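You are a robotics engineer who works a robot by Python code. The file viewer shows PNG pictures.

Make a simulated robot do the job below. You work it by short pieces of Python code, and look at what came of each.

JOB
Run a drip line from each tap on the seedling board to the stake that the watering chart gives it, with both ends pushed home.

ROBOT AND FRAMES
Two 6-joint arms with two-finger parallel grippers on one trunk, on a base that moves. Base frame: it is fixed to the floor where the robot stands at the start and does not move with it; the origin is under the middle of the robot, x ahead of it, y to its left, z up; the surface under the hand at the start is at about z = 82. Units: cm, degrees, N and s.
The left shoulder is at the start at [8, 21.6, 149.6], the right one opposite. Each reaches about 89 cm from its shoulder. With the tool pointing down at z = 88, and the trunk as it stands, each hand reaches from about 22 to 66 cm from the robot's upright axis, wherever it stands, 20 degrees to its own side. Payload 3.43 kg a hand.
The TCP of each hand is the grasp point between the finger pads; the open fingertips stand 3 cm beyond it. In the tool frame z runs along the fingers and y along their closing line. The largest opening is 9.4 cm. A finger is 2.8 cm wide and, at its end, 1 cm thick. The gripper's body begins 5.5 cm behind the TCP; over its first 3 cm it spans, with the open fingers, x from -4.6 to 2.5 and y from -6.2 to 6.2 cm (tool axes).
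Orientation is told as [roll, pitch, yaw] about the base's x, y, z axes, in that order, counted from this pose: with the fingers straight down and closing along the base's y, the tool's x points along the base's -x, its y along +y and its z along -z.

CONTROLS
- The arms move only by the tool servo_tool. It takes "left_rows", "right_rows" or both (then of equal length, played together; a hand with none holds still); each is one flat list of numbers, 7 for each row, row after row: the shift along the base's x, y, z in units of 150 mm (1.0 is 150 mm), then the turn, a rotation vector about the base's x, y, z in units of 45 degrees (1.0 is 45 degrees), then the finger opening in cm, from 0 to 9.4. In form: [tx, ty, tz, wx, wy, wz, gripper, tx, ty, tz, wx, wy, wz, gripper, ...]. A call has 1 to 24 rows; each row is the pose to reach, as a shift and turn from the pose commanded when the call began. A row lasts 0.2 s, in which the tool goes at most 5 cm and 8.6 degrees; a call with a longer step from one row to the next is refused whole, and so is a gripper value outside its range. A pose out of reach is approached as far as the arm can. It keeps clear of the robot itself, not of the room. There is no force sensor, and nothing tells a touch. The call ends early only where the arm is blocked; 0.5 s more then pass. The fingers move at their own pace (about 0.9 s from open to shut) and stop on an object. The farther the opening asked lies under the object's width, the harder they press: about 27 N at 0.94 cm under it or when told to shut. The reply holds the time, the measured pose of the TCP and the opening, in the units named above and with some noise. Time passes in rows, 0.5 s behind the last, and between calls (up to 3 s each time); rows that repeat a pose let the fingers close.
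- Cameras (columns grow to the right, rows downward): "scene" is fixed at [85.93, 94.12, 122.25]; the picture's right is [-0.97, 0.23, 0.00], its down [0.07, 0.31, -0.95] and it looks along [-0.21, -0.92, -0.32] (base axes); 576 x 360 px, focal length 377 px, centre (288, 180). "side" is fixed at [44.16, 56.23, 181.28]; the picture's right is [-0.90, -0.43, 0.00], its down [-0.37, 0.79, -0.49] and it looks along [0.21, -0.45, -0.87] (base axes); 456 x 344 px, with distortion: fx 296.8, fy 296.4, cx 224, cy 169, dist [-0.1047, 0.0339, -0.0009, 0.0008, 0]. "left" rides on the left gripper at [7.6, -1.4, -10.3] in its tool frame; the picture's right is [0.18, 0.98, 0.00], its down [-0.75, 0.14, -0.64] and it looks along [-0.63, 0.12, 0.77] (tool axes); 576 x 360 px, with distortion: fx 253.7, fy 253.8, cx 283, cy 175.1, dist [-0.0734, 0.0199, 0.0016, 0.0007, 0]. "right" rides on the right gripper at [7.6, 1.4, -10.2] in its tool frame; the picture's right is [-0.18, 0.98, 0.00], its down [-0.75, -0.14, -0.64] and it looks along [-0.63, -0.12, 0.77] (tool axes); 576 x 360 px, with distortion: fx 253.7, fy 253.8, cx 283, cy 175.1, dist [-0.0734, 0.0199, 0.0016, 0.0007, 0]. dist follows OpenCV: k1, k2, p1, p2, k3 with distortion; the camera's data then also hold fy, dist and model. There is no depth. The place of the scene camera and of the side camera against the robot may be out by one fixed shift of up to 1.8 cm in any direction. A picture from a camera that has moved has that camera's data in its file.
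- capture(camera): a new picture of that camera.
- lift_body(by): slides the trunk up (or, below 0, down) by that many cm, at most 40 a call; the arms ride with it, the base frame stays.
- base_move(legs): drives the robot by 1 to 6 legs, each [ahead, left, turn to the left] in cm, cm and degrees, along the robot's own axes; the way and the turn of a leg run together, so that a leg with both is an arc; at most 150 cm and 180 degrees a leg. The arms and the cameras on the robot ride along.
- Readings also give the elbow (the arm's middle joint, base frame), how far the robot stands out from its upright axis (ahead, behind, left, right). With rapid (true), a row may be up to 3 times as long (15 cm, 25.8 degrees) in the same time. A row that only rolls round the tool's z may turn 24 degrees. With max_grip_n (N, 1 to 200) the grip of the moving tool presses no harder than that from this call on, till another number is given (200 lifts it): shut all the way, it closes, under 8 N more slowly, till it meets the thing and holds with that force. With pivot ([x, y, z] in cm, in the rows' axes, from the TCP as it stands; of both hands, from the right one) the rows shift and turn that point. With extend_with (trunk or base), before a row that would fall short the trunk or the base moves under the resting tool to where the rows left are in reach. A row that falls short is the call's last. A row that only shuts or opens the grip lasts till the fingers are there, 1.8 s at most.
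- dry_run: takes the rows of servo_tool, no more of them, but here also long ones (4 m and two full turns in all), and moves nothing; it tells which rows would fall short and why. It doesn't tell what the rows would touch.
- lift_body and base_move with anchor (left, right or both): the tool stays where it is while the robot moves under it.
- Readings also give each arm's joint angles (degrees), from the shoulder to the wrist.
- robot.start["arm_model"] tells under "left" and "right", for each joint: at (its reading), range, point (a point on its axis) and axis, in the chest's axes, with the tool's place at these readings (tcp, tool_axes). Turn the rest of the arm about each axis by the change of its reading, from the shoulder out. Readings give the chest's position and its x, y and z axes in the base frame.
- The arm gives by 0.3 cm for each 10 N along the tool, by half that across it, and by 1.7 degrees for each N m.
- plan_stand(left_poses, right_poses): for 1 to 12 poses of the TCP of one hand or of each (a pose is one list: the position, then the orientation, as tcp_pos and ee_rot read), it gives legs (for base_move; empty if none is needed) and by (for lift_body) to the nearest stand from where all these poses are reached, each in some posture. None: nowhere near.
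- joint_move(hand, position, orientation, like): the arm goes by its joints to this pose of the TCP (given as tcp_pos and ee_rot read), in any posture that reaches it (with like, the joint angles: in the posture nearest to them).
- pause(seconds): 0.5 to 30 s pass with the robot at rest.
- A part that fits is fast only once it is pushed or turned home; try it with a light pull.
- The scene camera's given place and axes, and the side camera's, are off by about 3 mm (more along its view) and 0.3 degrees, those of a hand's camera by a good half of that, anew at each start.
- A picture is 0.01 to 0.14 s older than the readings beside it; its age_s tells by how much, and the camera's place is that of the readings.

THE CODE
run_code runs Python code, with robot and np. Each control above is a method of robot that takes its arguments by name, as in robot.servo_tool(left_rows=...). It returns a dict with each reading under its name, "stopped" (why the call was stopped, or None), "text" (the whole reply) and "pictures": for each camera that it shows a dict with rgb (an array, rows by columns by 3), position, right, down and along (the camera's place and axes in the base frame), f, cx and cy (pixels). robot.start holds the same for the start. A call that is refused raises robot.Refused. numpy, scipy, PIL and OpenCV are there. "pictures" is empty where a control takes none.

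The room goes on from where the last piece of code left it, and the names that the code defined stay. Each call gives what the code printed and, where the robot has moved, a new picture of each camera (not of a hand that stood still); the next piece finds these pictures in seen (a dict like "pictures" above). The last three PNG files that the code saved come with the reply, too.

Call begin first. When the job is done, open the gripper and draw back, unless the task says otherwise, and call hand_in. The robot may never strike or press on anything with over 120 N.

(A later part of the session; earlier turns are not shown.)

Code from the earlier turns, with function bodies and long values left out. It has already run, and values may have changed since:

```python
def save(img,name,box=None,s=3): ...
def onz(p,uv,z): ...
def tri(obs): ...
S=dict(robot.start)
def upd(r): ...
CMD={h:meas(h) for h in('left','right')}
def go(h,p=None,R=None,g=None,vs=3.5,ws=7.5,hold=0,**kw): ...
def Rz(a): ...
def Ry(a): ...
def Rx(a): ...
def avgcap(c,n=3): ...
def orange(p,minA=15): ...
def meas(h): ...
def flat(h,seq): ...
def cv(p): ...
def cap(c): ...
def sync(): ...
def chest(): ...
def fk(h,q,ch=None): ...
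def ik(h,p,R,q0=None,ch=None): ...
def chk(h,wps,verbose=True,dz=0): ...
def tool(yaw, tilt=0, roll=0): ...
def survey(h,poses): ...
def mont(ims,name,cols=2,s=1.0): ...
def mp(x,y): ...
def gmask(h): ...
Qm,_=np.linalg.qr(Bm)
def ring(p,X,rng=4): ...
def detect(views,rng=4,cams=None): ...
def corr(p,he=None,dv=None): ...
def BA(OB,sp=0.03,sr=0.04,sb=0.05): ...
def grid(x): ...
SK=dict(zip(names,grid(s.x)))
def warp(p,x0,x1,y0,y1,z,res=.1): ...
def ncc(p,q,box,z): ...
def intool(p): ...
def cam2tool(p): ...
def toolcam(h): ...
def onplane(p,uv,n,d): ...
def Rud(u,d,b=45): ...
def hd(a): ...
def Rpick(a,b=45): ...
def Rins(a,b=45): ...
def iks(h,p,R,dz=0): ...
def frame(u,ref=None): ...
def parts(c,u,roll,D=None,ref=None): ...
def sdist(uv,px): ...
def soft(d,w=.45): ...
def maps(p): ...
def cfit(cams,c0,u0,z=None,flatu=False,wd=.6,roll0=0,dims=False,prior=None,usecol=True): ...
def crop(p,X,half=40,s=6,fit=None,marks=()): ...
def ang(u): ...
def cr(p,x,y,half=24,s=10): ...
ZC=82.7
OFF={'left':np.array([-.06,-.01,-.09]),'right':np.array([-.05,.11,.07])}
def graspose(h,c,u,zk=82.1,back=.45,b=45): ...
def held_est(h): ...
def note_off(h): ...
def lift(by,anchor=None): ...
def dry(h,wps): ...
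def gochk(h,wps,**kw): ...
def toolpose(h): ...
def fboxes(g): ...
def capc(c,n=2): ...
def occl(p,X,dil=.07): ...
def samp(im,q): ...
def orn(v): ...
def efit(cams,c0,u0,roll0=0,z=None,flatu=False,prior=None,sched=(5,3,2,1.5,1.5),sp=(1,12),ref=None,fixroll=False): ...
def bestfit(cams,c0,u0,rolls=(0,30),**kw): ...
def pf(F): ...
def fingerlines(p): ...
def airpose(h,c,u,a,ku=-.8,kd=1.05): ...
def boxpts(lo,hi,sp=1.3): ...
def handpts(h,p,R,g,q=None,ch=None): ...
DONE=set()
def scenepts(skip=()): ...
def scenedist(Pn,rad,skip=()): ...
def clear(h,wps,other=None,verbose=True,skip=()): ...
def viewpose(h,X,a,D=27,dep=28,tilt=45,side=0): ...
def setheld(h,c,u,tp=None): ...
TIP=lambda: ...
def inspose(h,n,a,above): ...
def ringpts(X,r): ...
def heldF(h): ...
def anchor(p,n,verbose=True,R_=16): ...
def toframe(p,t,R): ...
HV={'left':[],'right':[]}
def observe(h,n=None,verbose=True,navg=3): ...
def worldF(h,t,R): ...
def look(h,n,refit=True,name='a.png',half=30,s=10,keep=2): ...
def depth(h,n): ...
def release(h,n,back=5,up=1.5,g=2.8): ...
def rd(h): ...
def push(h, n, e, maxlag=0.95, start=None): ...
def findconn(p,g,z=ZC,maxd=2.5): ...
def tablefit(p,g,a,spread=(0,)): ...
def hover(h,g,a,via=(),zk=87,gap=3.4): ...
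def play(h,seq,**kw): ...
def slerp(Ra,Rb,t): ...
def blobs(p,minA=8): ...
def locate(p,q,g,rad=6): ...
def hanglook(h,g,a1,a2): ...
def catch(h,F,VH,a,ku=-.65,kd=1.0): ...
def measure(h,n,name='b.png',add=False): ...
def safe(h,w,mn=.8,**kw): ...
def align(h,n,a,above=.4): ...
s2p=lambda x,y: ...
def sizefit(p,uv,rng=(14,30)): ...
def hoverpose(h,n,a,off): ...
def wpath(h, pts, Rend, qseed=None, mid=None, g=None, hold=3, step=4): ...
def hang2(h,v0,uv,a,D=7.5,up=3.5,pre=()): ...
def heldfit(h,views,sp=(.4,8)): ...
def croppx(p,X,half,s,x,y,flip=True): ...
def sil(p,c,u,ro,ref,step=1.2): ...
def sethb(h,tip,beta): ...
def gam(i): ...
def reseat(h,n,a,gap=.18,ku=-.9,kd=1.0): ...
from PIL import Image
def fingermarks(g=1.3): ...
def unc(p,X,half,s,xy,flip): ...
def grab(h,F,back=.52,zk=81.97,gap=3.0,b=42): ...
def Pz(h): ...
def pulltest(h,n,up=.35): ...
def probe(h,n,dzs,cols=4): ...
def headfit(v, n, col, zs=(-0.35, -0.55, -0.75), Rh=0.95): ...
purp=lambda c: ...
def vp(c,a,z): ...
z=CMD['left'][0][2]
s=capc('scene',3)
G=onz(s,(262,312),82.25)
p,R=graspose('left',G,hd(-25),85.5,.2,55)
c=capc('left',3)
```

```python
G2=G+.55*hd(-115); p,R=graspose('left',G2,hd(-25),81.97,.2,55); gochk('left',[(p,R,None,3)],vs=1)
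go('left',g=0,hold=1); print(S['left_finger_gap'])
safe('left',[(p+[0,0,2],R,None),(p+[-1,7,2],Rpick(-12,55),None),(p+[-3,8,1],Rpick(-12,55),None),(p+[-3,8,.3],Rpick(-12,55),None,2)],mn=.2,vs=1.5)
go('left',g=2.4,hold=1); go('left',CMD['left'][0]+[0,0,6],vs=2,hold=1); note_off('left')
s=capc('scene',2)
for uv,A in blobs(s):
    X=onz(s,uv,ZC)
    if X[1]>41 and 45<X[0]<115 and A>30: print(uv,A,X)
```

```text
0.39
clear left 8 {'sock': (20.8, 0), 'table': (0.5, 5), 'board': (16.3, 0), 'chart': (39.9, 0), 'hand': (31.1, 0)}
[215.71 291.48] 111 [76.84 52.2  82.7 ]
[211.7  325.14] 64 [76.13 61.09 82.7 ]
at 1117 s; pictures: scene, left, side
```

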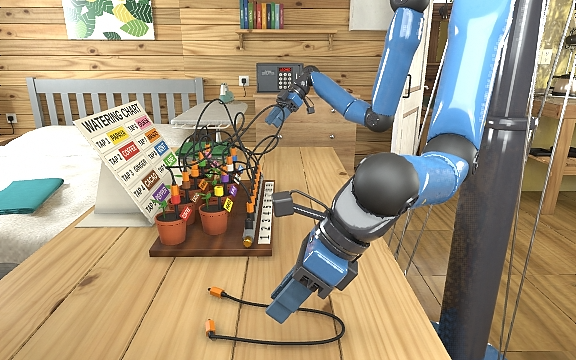

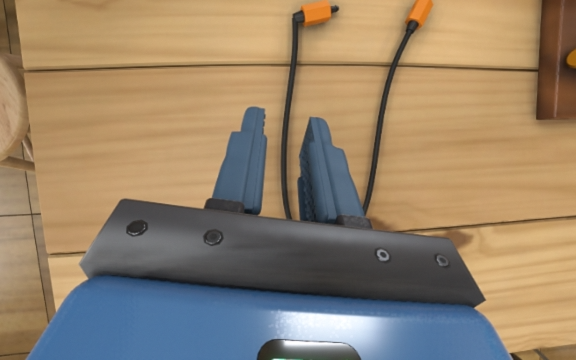

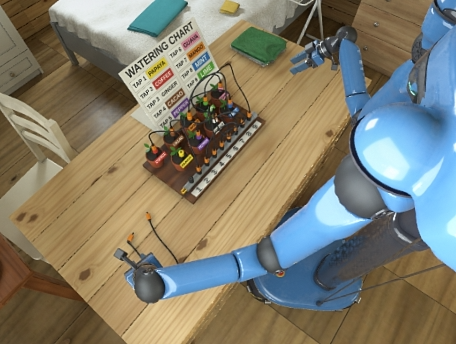

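```python
c=capc('left',3); save(cr(c,318,40,40,10),'b.png',None,1)
p,R=graspose('left',[76.8,52],hd(-35),87,.5,42); safe('left',[(p+[-3,2,2],R,3.2),(p,R,None,3)],vs=2.5)
c=capc('left',2); F=tablefit(c,np.array([76.8,52,82.7]),-35,(-15,0,15)); pf(F); save(crop(c,F['c'],60,5,F),'a.png',None,1)
```

```text
clear left 11 {'sock': (14.7, 7), 'table': (5.2, 7), 'board': (11.5, 7), 'chart': (31.7, 7), 'hand': (31.1, 0)}
c [76.7  51.94 82.7 ] u [ 0.86 -0.5   0.  ] az -30.3 roll 30 rms 0.17 n [98] sd [ 0.01  0.01  1.   12.    0.31  1.1 ]
at 1120 s; pictures: scene, left, side, b.png, a.png
```

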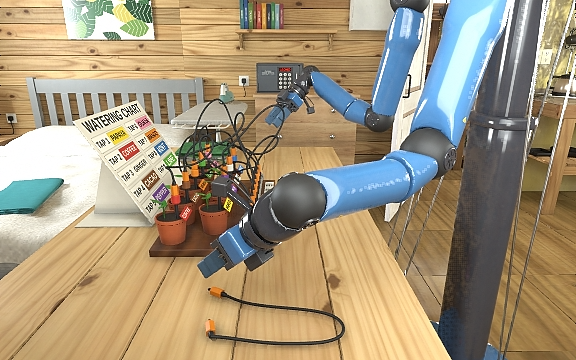

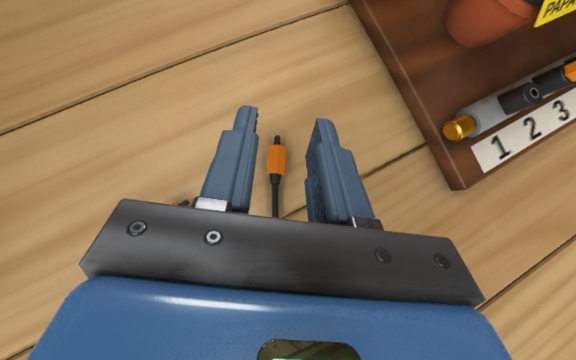

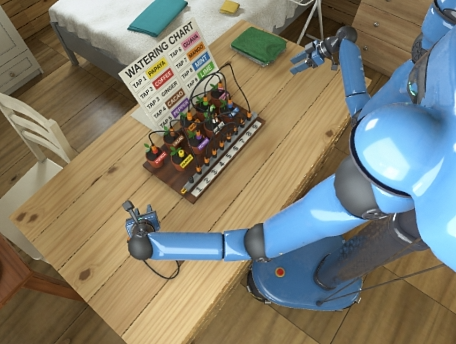

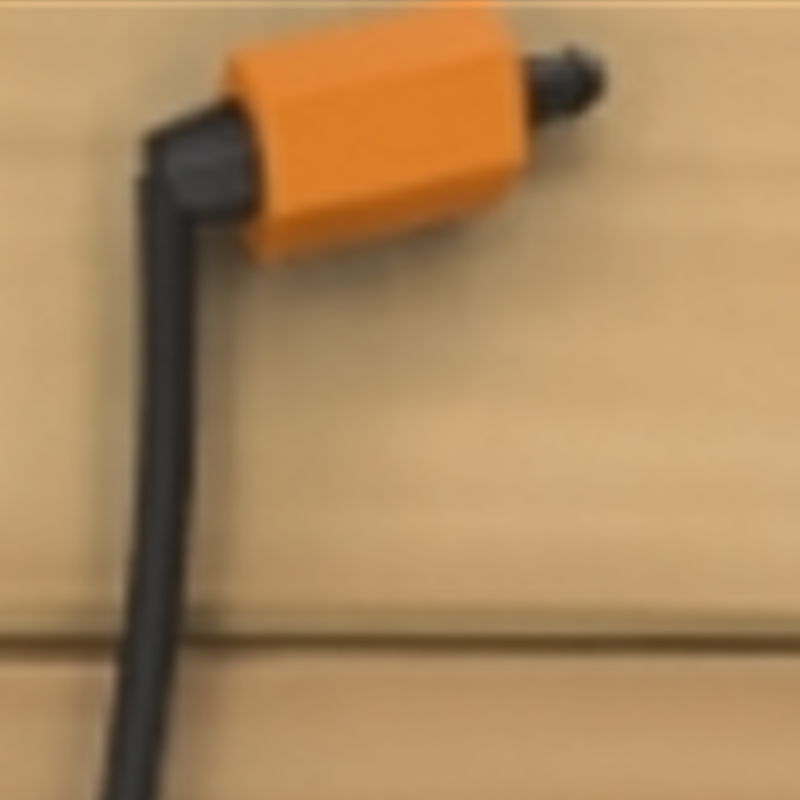

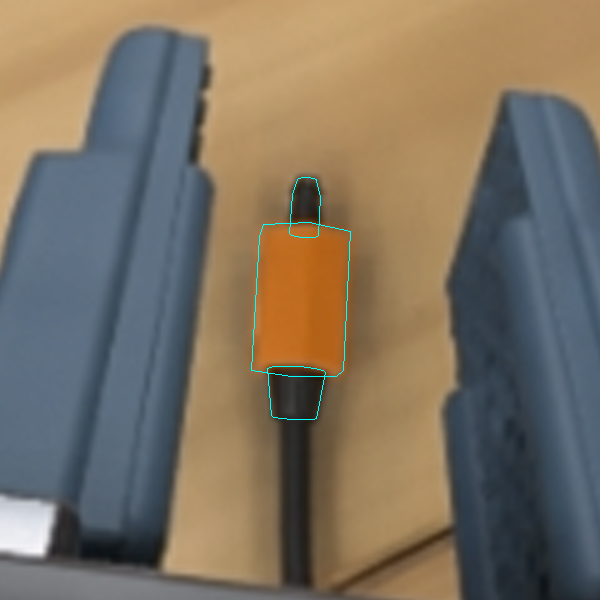

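```python
grab('left',F,gap=3.0,back=.55,b=41)
assert S['left_finger_gap']>1.1
lift(12); print(CMD['left'][0],CMD['right'][0],S['left_joint angles'])
safe('right',[([64,-22,104],Rins(45),5),([63,-18,102],Rins(60),5,0)])
w=wpath('left',[[60,46,103],[56.5,22,114],[56.5,2,126.5]],Rins(-35),hold=1); chk('left',w); cl=clear('left',w); print(dry('left',w)['text'][:200])
```

```text
clear left 5 {'sock': (14.9, 0), 'table': (1.8, 1), 'board': (10.4, 1), 'chart': (31.1, 1), 'hand': (31.1, 0)}
c [76.59 51.91 82.7 ] u [ 0.86 -0.51  0.  ] az -30.4 roll 30 rms 0.21 n [113] sd [ 0.01  0.01  1.   12.    0.25  0.79]
gap 1.45 (array([-0.49,  0.  ,  2.94]), array([0.66, 0.  , 0.75]))
resync left
chest z 150.8 {'left': array([ 0.09,  0.09, -0.06]), 'right': array([-0.12, -0.03,  0.25])}
[ 74.96  52.69 102.12] [ 66.   -28.   112.81] [37.7, 13.9, 0.0, 81.0, 45.7, -76.9, 108.8]
clear right 8 {'sock': (17.4, 7), 'table': (17.2, 7), 'board': (17.6, 7), 'chart': (32.1, 7), 'hand': (31.1, 0)}
chk left n 25 worst margin 2.1 (19, array([-29., -10.,   0., 145.,   2., -98.,  34.])) end q [ -53.   10.    0.  139.  -13. -105.    9.] elbow z 114.4 jump 12
clear left 38 {'sock': (18.3, 4), 'table': (17.1, 1), 'board': (17.5, 5), 'chart': (36.7, 0), 'hand': (15.4, 36)}
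left hand would fall short: row 21 (row 21: joint 6 at its end (1 is at the shoulder); short by 2.4 cm and 197.0 degrees; another posture of the arm reaches the last pose; with extend_with the robot l
at 1128 s; pictures: scene, right, left, side, a.png
```

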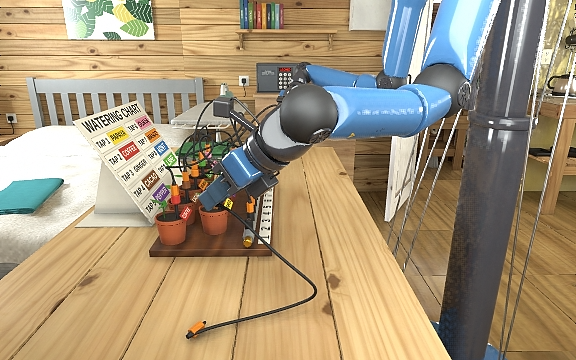

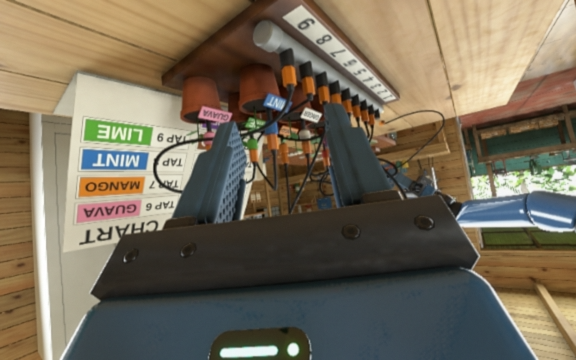

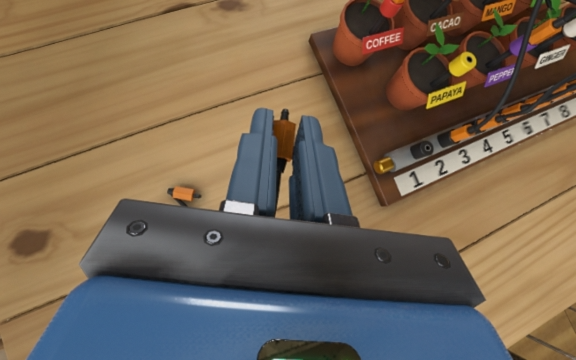

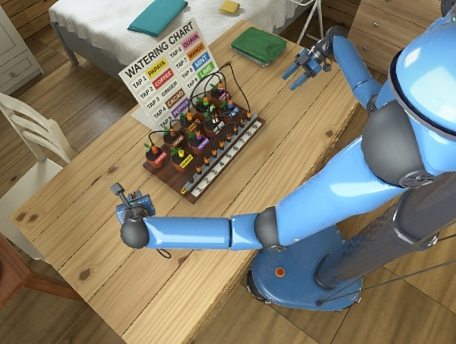

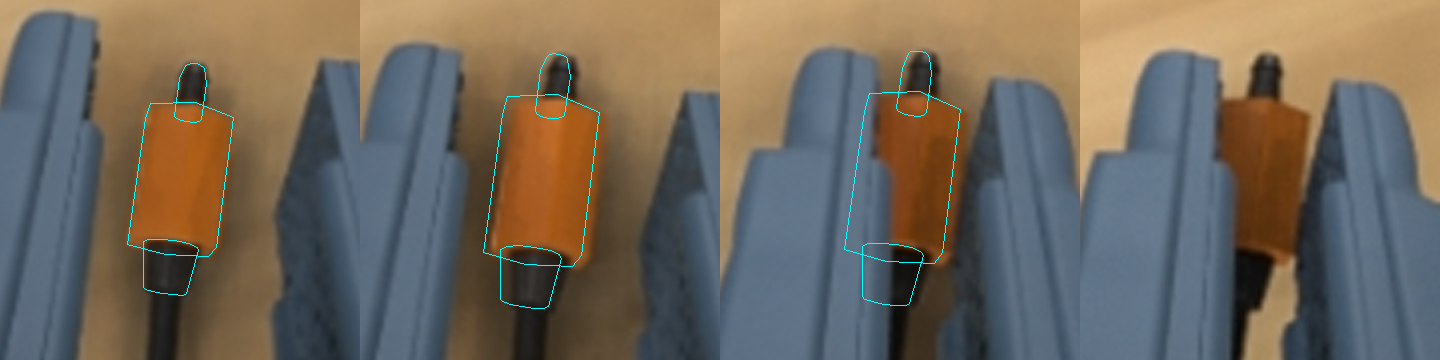

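```python
k=len(w)//2; gochk('left',w[:k],vs=2.5); gochk('left',w[k:],vs=2.5); note_off('left'); upd(robot.pause(seconds=5))
s=capc('scene',2); d=capc('side',2); b=capc('right',2)
print(locate(b,s,np.array([61,2,90.]),11))
save(crop(s,np.array([58,7,104.]),90,4),'a.png',None,1)
Image.fromarray(np.uint8(b['rgb'][::-1,::-1])).resize((1152,720),Image.LANCZOS).save('b.png')
```

```text
[(np.float64(0.38), array([66.13,  2.8 , 90.47]), array([3.3, 4. ]))]
at 1142 s; pictures: scene, left, side, a.png, b.png
```

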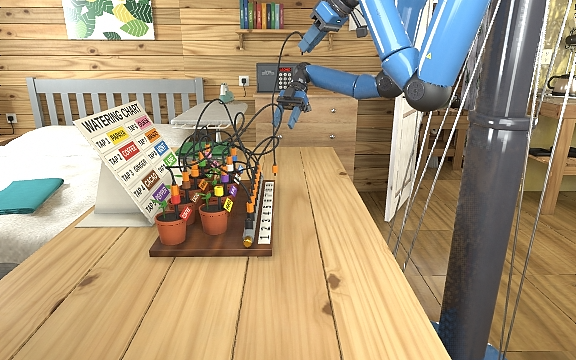

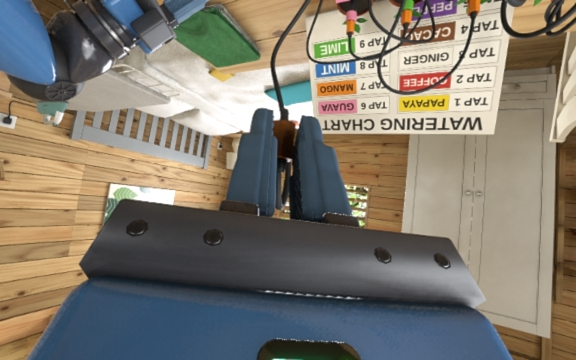

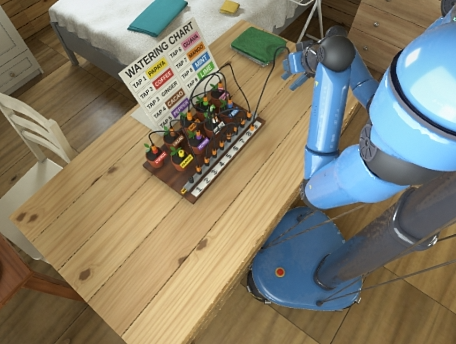

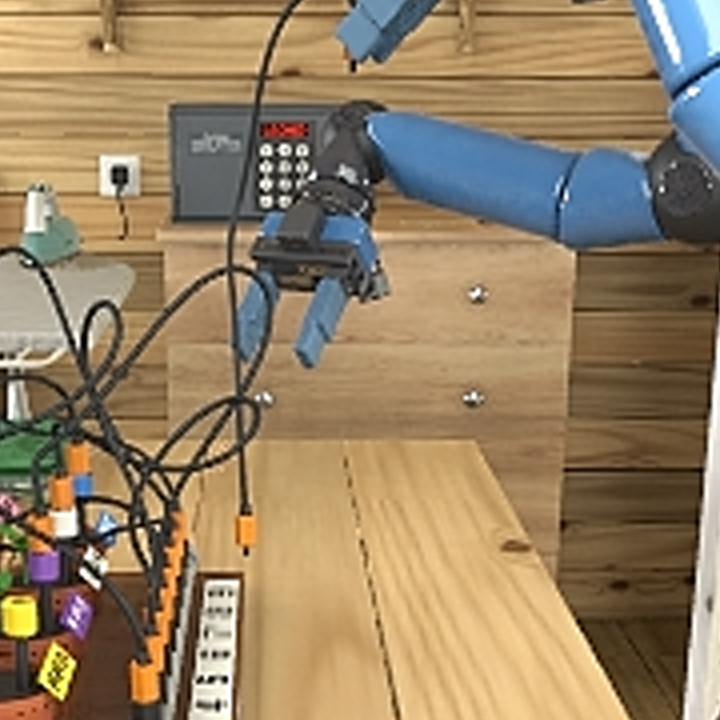

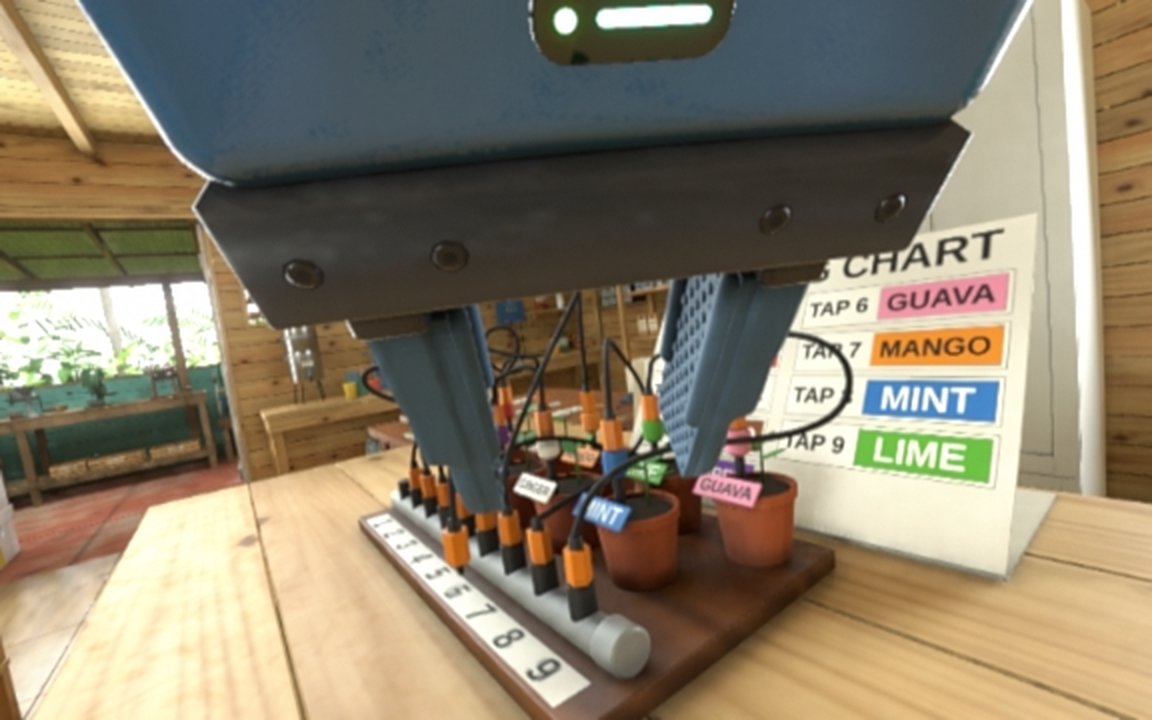

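```python
F,VH=hanglook('right',np.array([66.1,2.8,90.5]),60,54)
```

```text
[(np.float64(0.23), array([66.35,  0.24, 90.34]), array([3.4, 4. ]))]
clear right 10 {'sock': (4.7, 6), 'table': (8.3, 6), 'board': (6.5, 6), 'chart': (28.6, 6), 'hand': (15.6, 0)}
c [66.39  0.46 90.22] u [-0.01 -0.03 -1.  ] az -107.8 roll -12 rms 0.59 n [58, 53, 17] sd [0.03 0.05 0.02 1.01 1.69 2.67]
at 1148 s; pictures: scene, right, side, a.png
```

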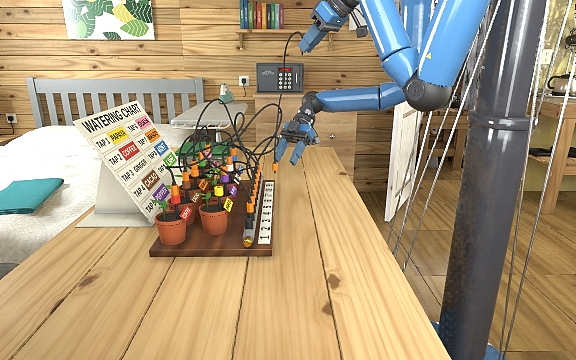

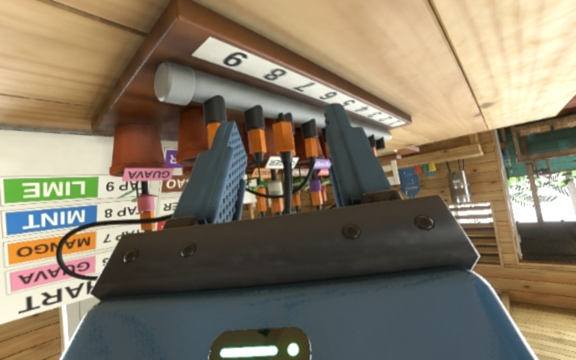

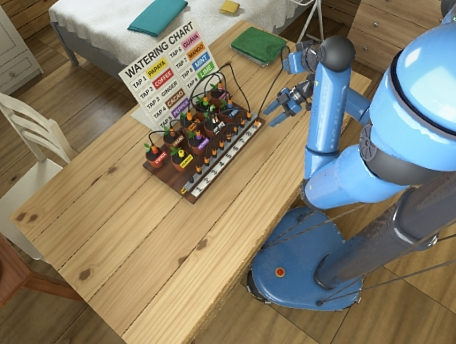

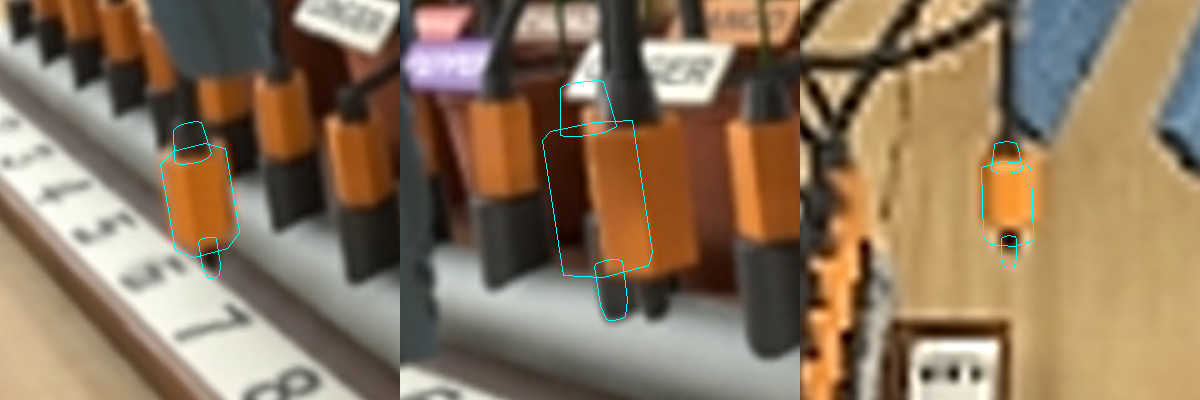

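```python
upd(robot.pause(seconds=25)); ims=[]
for k in range(4):
    v=capc('right',1); ims.append(crop(v,np.array([66.3,1,90.3]),36,5)[::-1,::-1]); upd(robot.pause(seconds=.5))
mont(ims,'a.png',4)
```

```text
at 1175 s; pictures: scene, side, a.png
```

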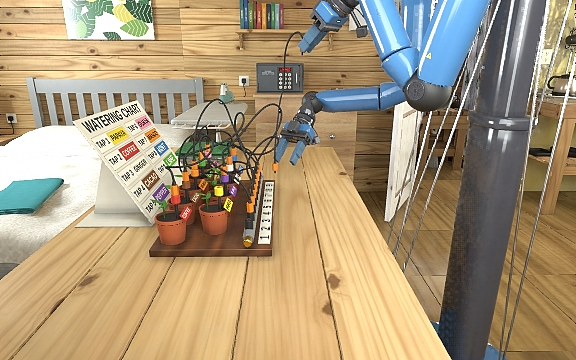

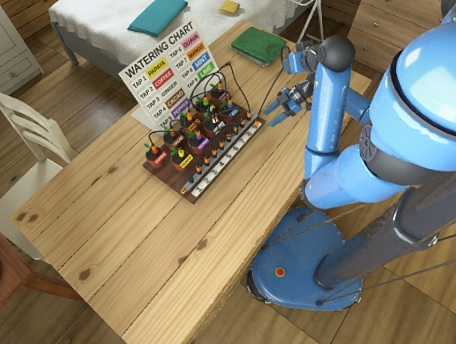

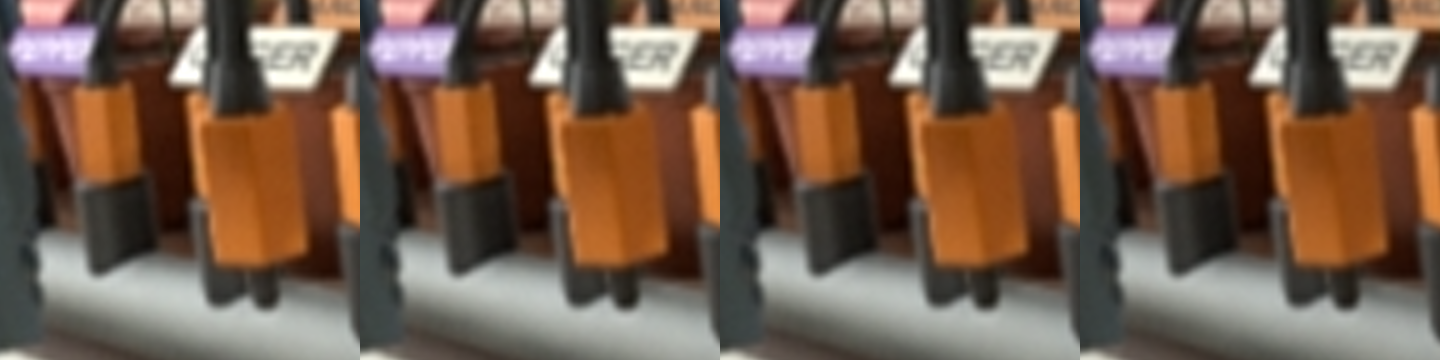

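```python
v0=capc('right',2); s1=capc('scene',3); B0=tri([(v0,np.array([285.,136.])),(s1,np.array([275.3,167.5]))]); print(B0); B=B0[0]
safe('right',[(B-7*hd(78)+[0,0,4.5]-OFF['right'],Rins(72),5,3)],vs=1.5); v1=capc('right',2); s1=capc('scene',3)
L=locate(v1,s1,B,3); print(L)
F=min([bestfit([v0,v1,s1],g,[0,0,-1],sp=(.5,7)) for g in [B]+[l[1] for l in L[:1]]],key=lambda F:F['rms']/sum(F['n'])); pf(F); VH=[v0,v1,s1]
mont([crop(v,F['c'],hf,s_,F)[::k,::k] for v,hf,s_,k in((v0,40,5,-1),(v1,40,5,-1),(s1,20,10,1))],'a.png',3)
```

```text
(array([66.18, -0.5 , 90.17]), [array([ 0.7, -1.4]), array([-0.3, -0.3])])
clear right 6 {'sock': (4.1, 2), 'table': (8.7, 0), 'board': (6.9, 0), 'chart': (26.9, 2), 'hand': (14.8, 2)}
[]
c [66.39 -0.68 90.36] u [-0.02 -0.04 -1.  ] az -118.2 roll 0 rms 0.49 n [91, 92, 20] sd [0.01 0.02 0.01 0.49 0.82 2.05]
at 1176 s; pictures: scene, right, side, a.png
```

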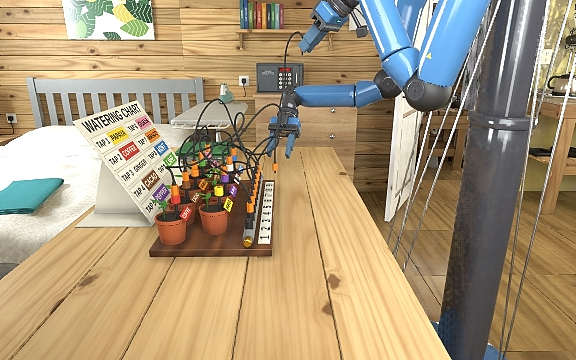

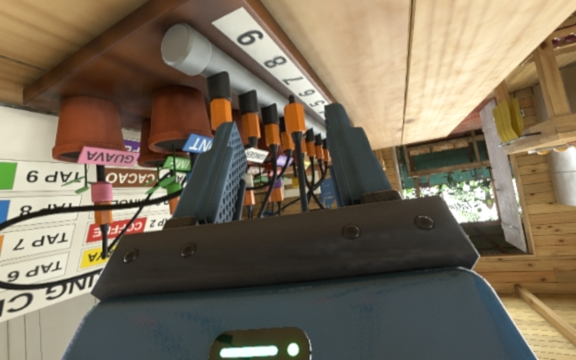

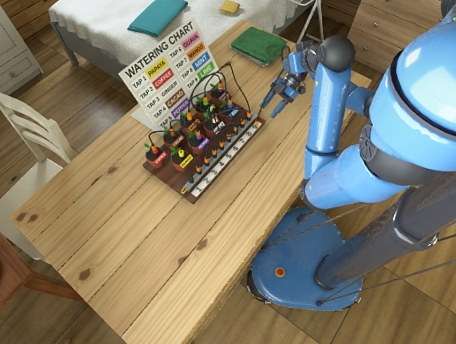

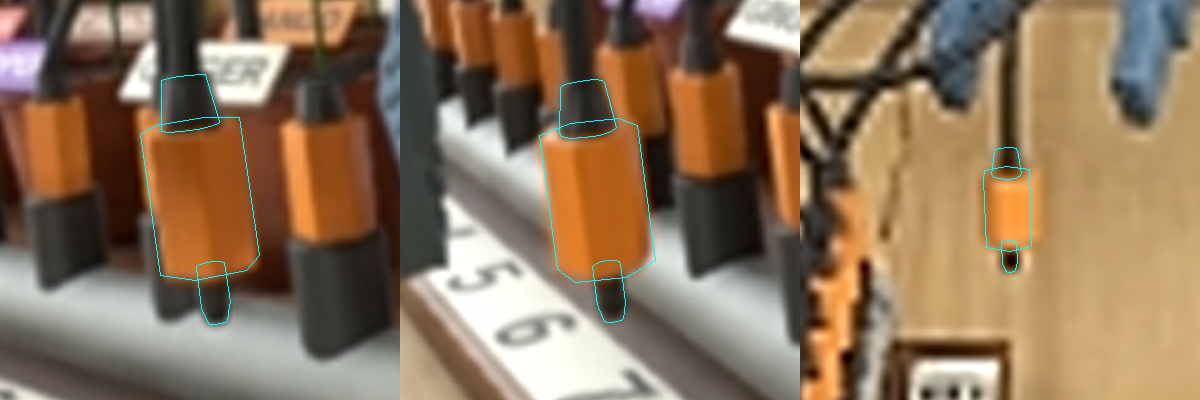

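```python
safe('right',[(F['c']-7*hd(54)+[0,0,3]-OFF['right'],Rins(54),4,1)],vs=1.5)
catch('right',F,VH,52,ku=-.74)
```

```text
clear right 4 {'sock': (4.5, 0), 'table': (8.3, 2), 'board': (6.6, 2), 'chart': (28.0, 0), 'hand': (15.5, 0)}
clear right 7 {'sock': (2.2, 3), 'table': (7.2, 3), 'board': (5.4, 3), 'chart': (26.1, 3), 'hand': (15.7, 3)}
c [66.4  -0.66 90.37] u [-0.02 -0.01 -1.  ] az -161.0 roll 33 rms 0.52 n [91, 89, 116, 18] sd [0.01 0.01 0.01 0.41 0.52 0.84]
gap 1.46 (array([-0.17,  0.  ,  2.82]), array([ 0.71, -0.  ,  0.71]))
at 1181 s; pictures: scene, right, side, a.png
```

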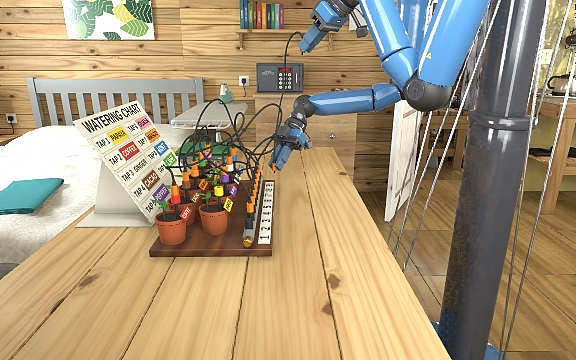

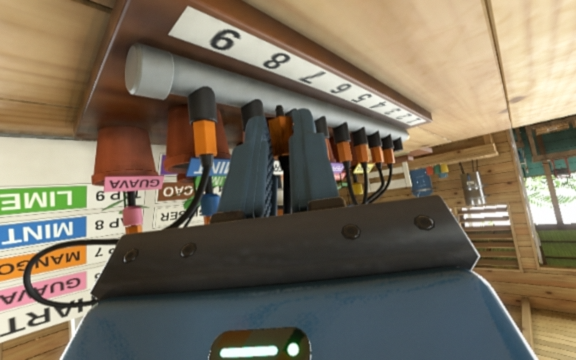

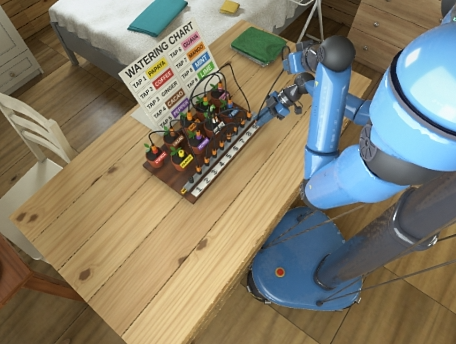

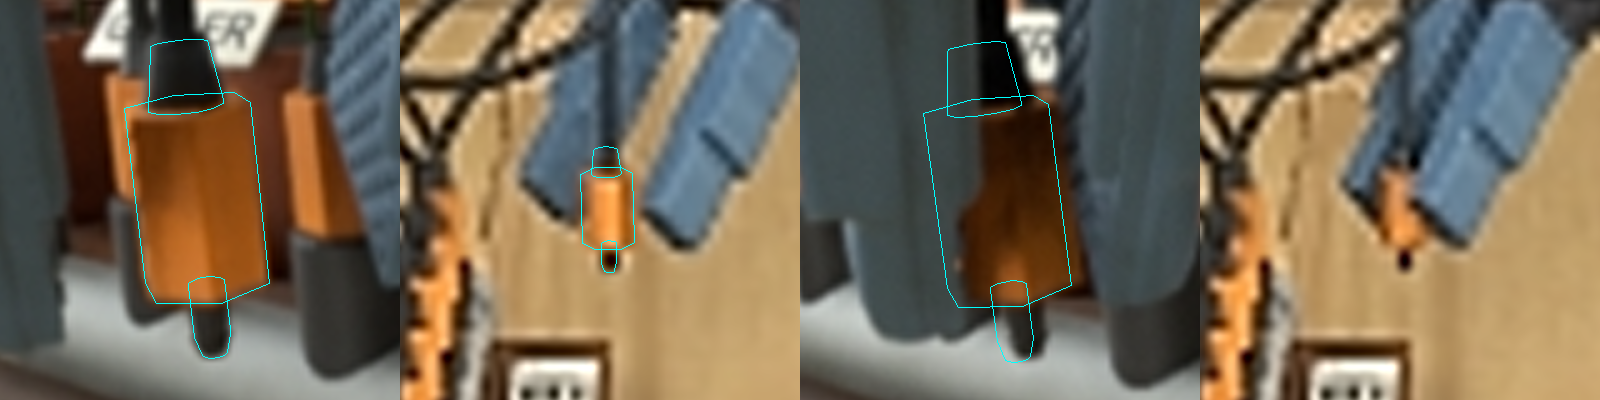

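```python
pv,Rv=viewpose('left',SK['T1']+[0,0,1],-70,28,26); ph,Rh=hoverpose('right','T1',54,[-8,0,1.8]); print(pv,ph)
safe('right',[([60,3,95],Rins(58),None,0)])
safe('left',[([57.5,8,122],Rins(-48),None),([58.5,20,113],Rins(-55),None,0)])
safe('right',[([58,13,94],Rins(52),None,0)])
safe('left',[([59,41,104],Rins(-62),None,0)])
safe('right',[([59,28,94],Rins(56),None,0)])
safe('left',[(pv,Rv,None,0)])
safe('right',[(ph,Rh,None,3)],vs=2)
F=measure('right','T1'); print(Pz('right'))
for a_ in(18,24,30):
    p,R=inspose('right','T1',a_,-1); w=[(*hoverpose('right','T1',a_+6,[-4,-.5,1.5]),None),(p+[0,0,2.1],R,None),(p,R,None)]; print(a_,dry('right',w)['text'][:120]); clear('right',w,skip=('T1',))
```

```text
[69.03 45.06 99.61] [62.97 31.23 93.57]
clear right 4 {'sock': (4.3, 0), 'table': (8.0, 0), 'board': (6.2, 0), 'chart': (28.4, 0), 'hand': (11.9, 3)}
clear left 11 {'sock': (21.8, 10), 'table': (27.9, 10), 'board': (26.7, 10), 'chart': (43.2, 10), 'hand': (12.0, 0)}
clear right 5 {'sock': (9.1, 0), 'table': (9.3, 4), 'board': (9.5, 0), 'chart': (33.3, 0), 'hand': (9.5, 4)}
clear left 10 {'sock': (17.7, 6), 'table': (19.0, 9), 'board': (18.0, 9), 'chart': (40.7, 6), 'hand': (10.0, 0)}
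clear right 7 {'sock': (9.7, 6), 'table': (9.3, 6), 'board': (9.1, 6), 'chart': (33.8, 4), 'hand': (8.9, 6)}
clear left 5 {'sock': (13.8, 4), 'table': (14.6, 4), 'board': (13.6, 4), 'chart': (33.6, 4), 'hand': (10.5, 0)}
clear right 6 {'sock': (6.8, 2), 'table': (8.8, 2), 'board': (7.2, 2), 'chart': (31.0, 2), 'hand': (10.6, 2)}
Traceback (most recent call last):
  File "code37", line 8, in anchor
    c,s=ring(p,X,3)
        ~~~~^^^^^^^
  File "code12", line 31, in ring
    best=max(((sc_(np.array([a,b])),a,b) for a in np.arange(-rng,rng+.1,1) for b in np.arange(-rng,rng+.1,1)))
  File "code12", line 31, in <genexpr>
    best=max(((sc_(np.array([a,b])),a,b) for a in np.arange(-rng,rng+.1,1) for b in np.arange(-rng,rng+.1,1)))
               ~~~^^^^^^^^^^^^^^^^^
  File "code12", line 29, in sc_
    q=uv+d; v=np.stack([map_coordinates(im[...,k],[q[:,1],q[:,0]],order=1,mode='nearest') for k in range(3)],1); v=v-v.mean(0)
                                                   ~^^^^^
IndexError: too many indices for array: array is 1-dimensional, but 2 were indexed
at 1193 s; pictures: scene, right, left, side
```

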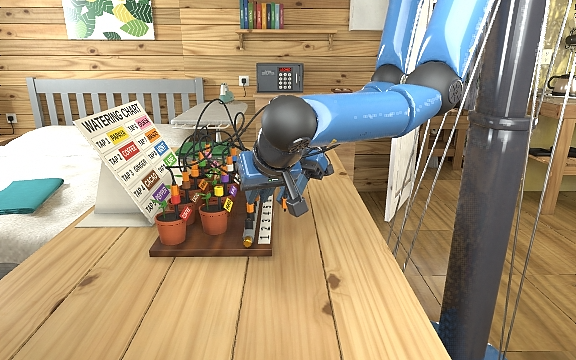

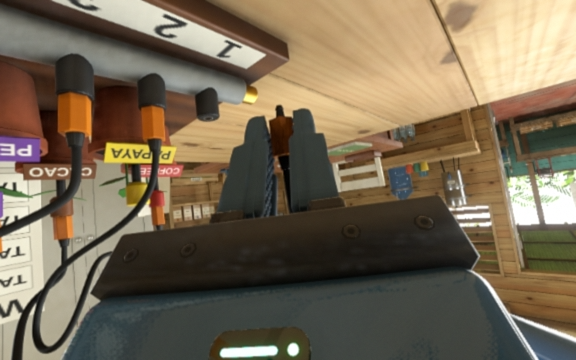

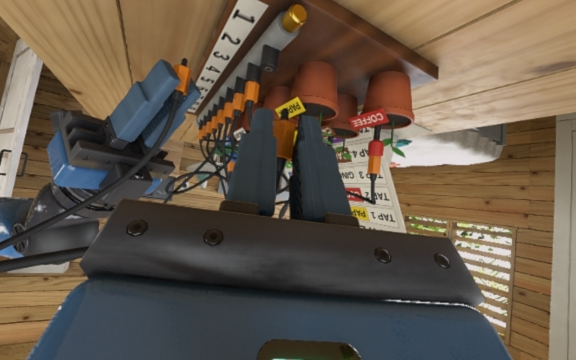

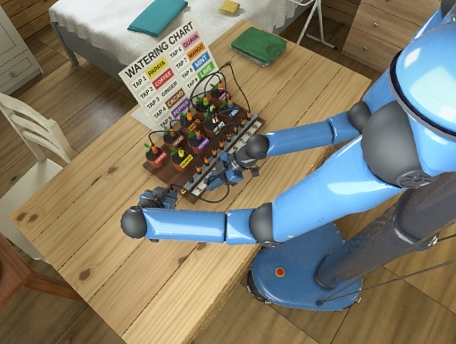

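```python
_gx,_gy=np.meshgrid(np.linspace(-.55,.55,23),np.linspace(-.55,.55,23)); _gm=np.hypot(_gx,_gy)<=.55
G=np.c_[_gx[_gm],_gy[_gm],0*_gx[_gm]]; print(G.shape,Qm.shape)
F=measure('right','T1'); print(Pz('right'))
for a_ in(18,24,30):
    p,R=inspose('right','T1',a_,-1); w=[(*hoverpose('right','T1',a_+6,[-4,-.5,1.5]),None),(p+[0,0,2.1],R,None),(p,R,None)]; print(a_,dry('right',w)['text'][:120]); clear('right',w,skip=('T1',))
```

```text
(377, 3) (377, 9)
anchor right [0. 0. 0.] []
anchor left [-0.03  0.02 -0.07] [('T1', np.float64(0.71), [-0.0, -0.2])]
held right c [-0.13 -0.04  2.71] beta 42.5 uy -0.0 tip [ 1.23 -0.04  4.19] roll 58 rms 0.39 [48, 54] [0.01 0.01 0.01 0.22 0.74 3.44]
3.06
18 every row is in reach
clear right 8 {'sock': (0.5, 7), 'table': (6.0, 7), 'board': (4.2, 7), 'chart': (23.0, 7), 'hand': (3.7, 7)}
24 every row is in reach
clear right 7 {'sock': (0.5, 6), 'table': (6.0, 6), 'board': (4.2, 6), 'chart': (23.0, 6), 'hand': (4.2, 6)}
30 every row is in reach
clear right 6 {'sock': (0.5, 5), 'table': (6.0, 5), 'board': (4.2, 5), 'chart': (22.9, 5), 'hand': (4.9, 5)}
at 1193 s; pictures: scene, side, b.png
```

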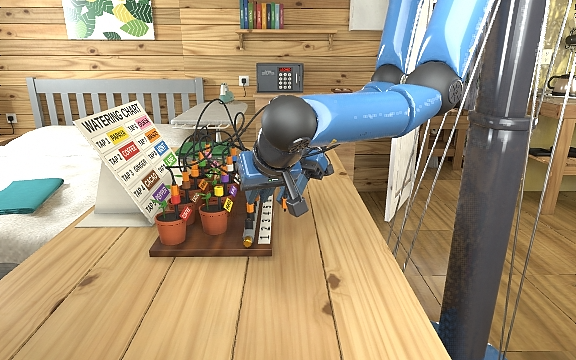

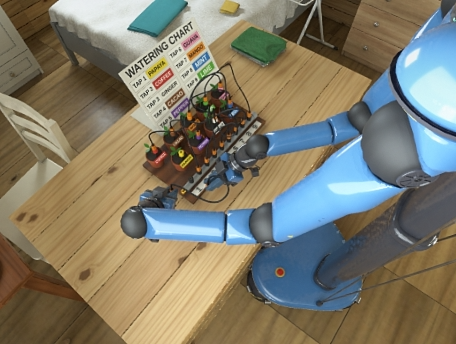

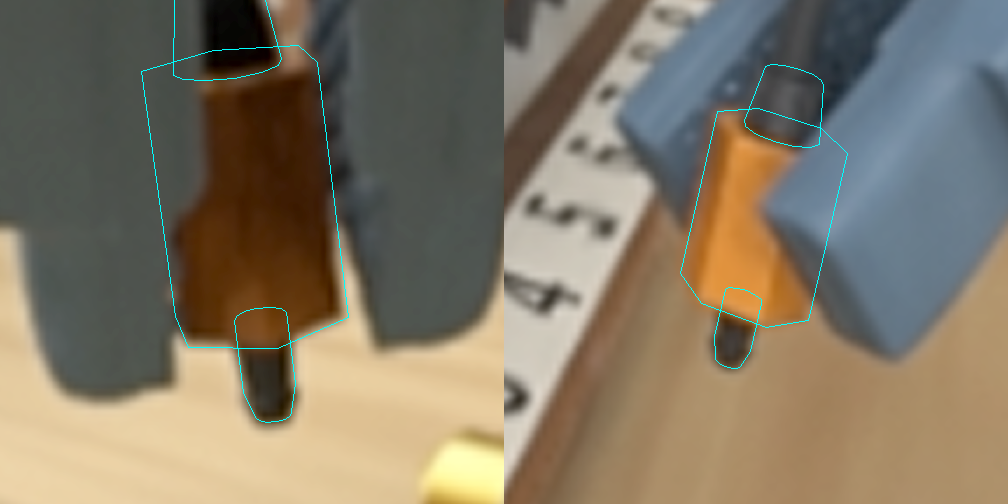

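```python
ph,Rh=hoverpose('right','T1',27,[-4,-.5,1.5]); safe('right',[(ph,Rh,None,0)],vs=2)
e,W,ab=align('right','T1',21)
```

```text
clear right 4 {'sock': (3.4, 3), 'table': (8.5, 3), 'board': (6.7, 3), 'chart': (27.2, 3), 'hand': (7.2, 3)}
clear right 6 {'sock': (1.5, 2), 'table': (7.4, 2), 'board': (5.6, 2), 'chart': (23.5, 2), 'hand': (4.1, 2)}
held right c [-0.11 -0.05  2.69] beta 41.9 uy -0.1 tip [ 1.24 -0.05  4.19] roll 55 rms 0.43 [46, 24, 55] [0.01 0.01 0.01 0.22 0.63 3.83]
tip-socket [0.   0.01 0.35] axis [0.8 0.1] tool-cmd [-0.01  0.01 -0.02] anch 0 0
at 1196 s; pictures: scene, right, side, a.png
```

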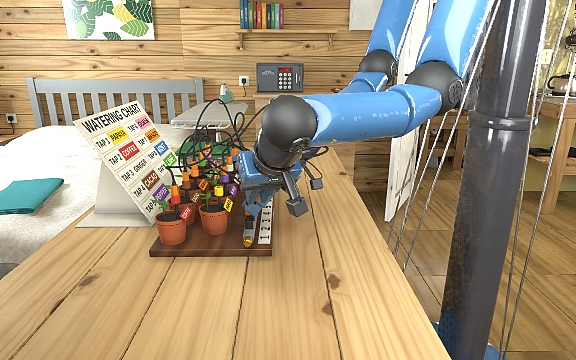

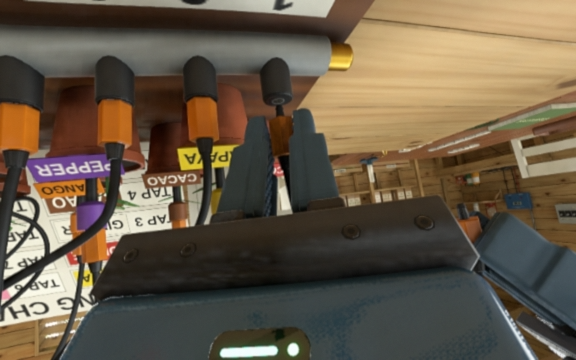

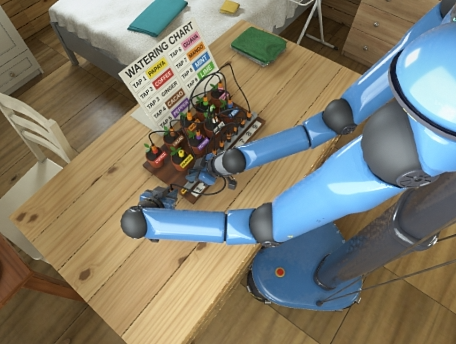

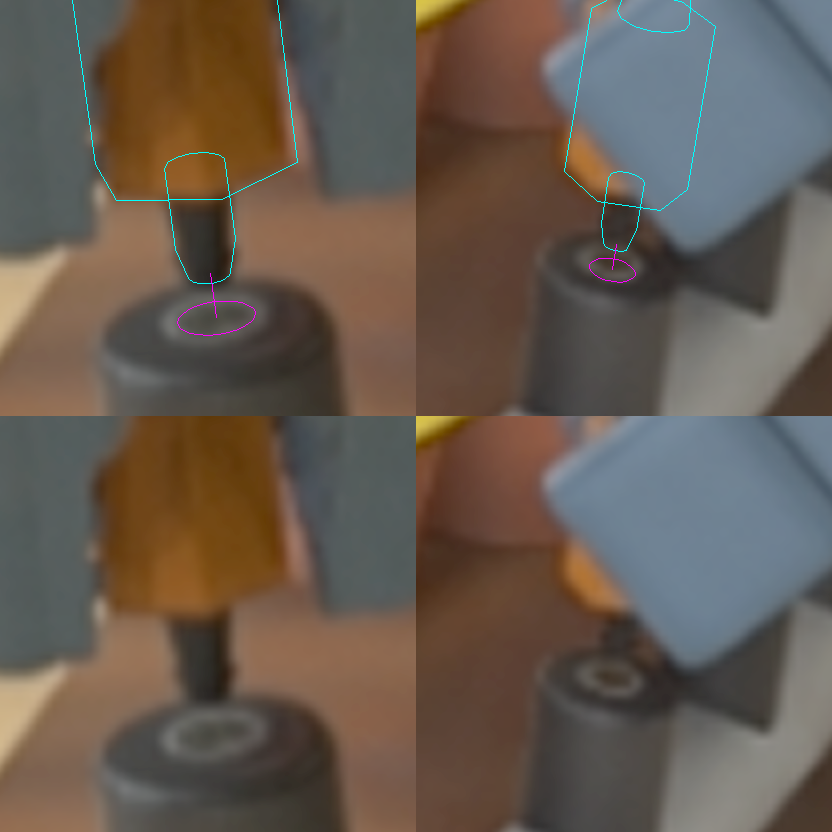

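```python
print(push('right','T1',np.array([-.02,.01,.35])))
```

```text
cmd depth 0.55 real 0.22 lag [-0.02 -0.03  0.33] gap 1.46
cmd depth 1.15 real 0.53 lag [-0.05 -0.05  0.62] gap 1.46
cmd depth 1.45 real 1.00 lag [-0.01  0.    0.45] gap 1.46
cmd depth 1.60 real 1.00 lag [-0.02 -0.    0.6 ] gap 1.46
cmd depth 0.80 real 0.92 lag [ 0.02 -0.03 -0.11] gap 1.46
cmd depth 1.00 real 0.93 lag [-0.01  0.01  0.07] gap 1.46
True
at 1206 s; pictures: scene, right, side, b.png
```

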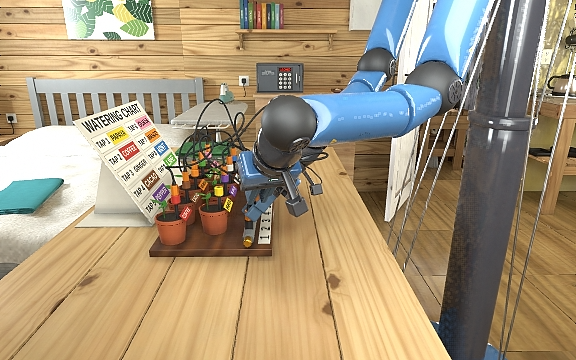

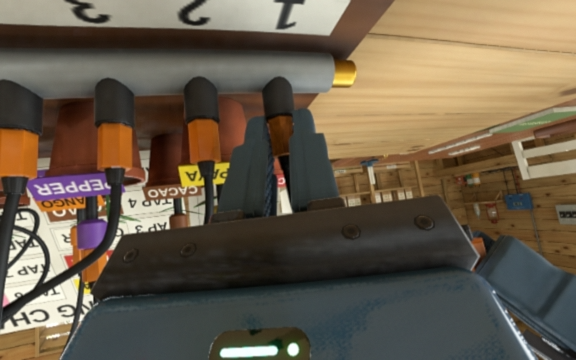

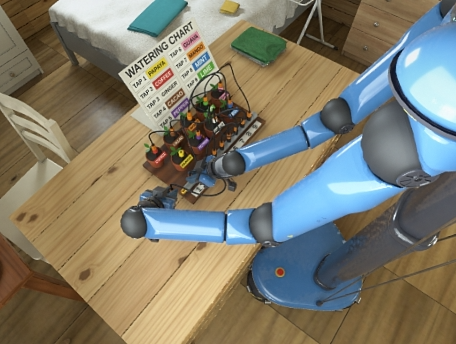

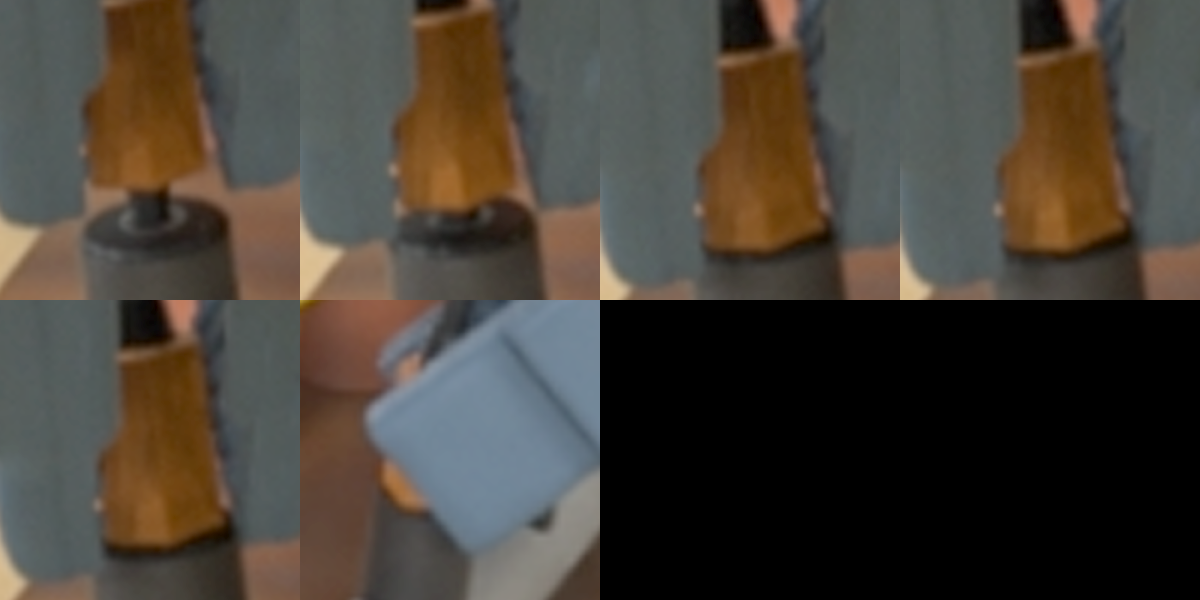

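```python
go('right',g=2.4,hold=1); p,R=CMD['right']
safe('right',[(p-3.2*hd(21)+[0,0,.6],R,None),([62.5,29,92.7],Rins(36),None),([59,25,93],Rins(48),1.5,2)],mn=.3,vs=2); DONE.add('T1'); HV['right']=[]
a=capc('left',2); b=capc('right',2); s=capc('scene',2); d=capc('side',3)
X=np.array([68,36,98.])
mont([gam(crop(a,X,140,2))[::-1,::-1],gam(crop(b,X,140,2))[::-1,::-1],crop(s,X,70,4),crop(d,X,56,5)],'a.png',2)
```

```text
clear right 10 {'sock': (1.2, 0), 'table': (6.4, 0), 'board': (4.6, 0), 'chart': (23.9, 0), 'hand': (5.0, 0)}
at 1210 s; pictures: scene, right, side, a.png
```

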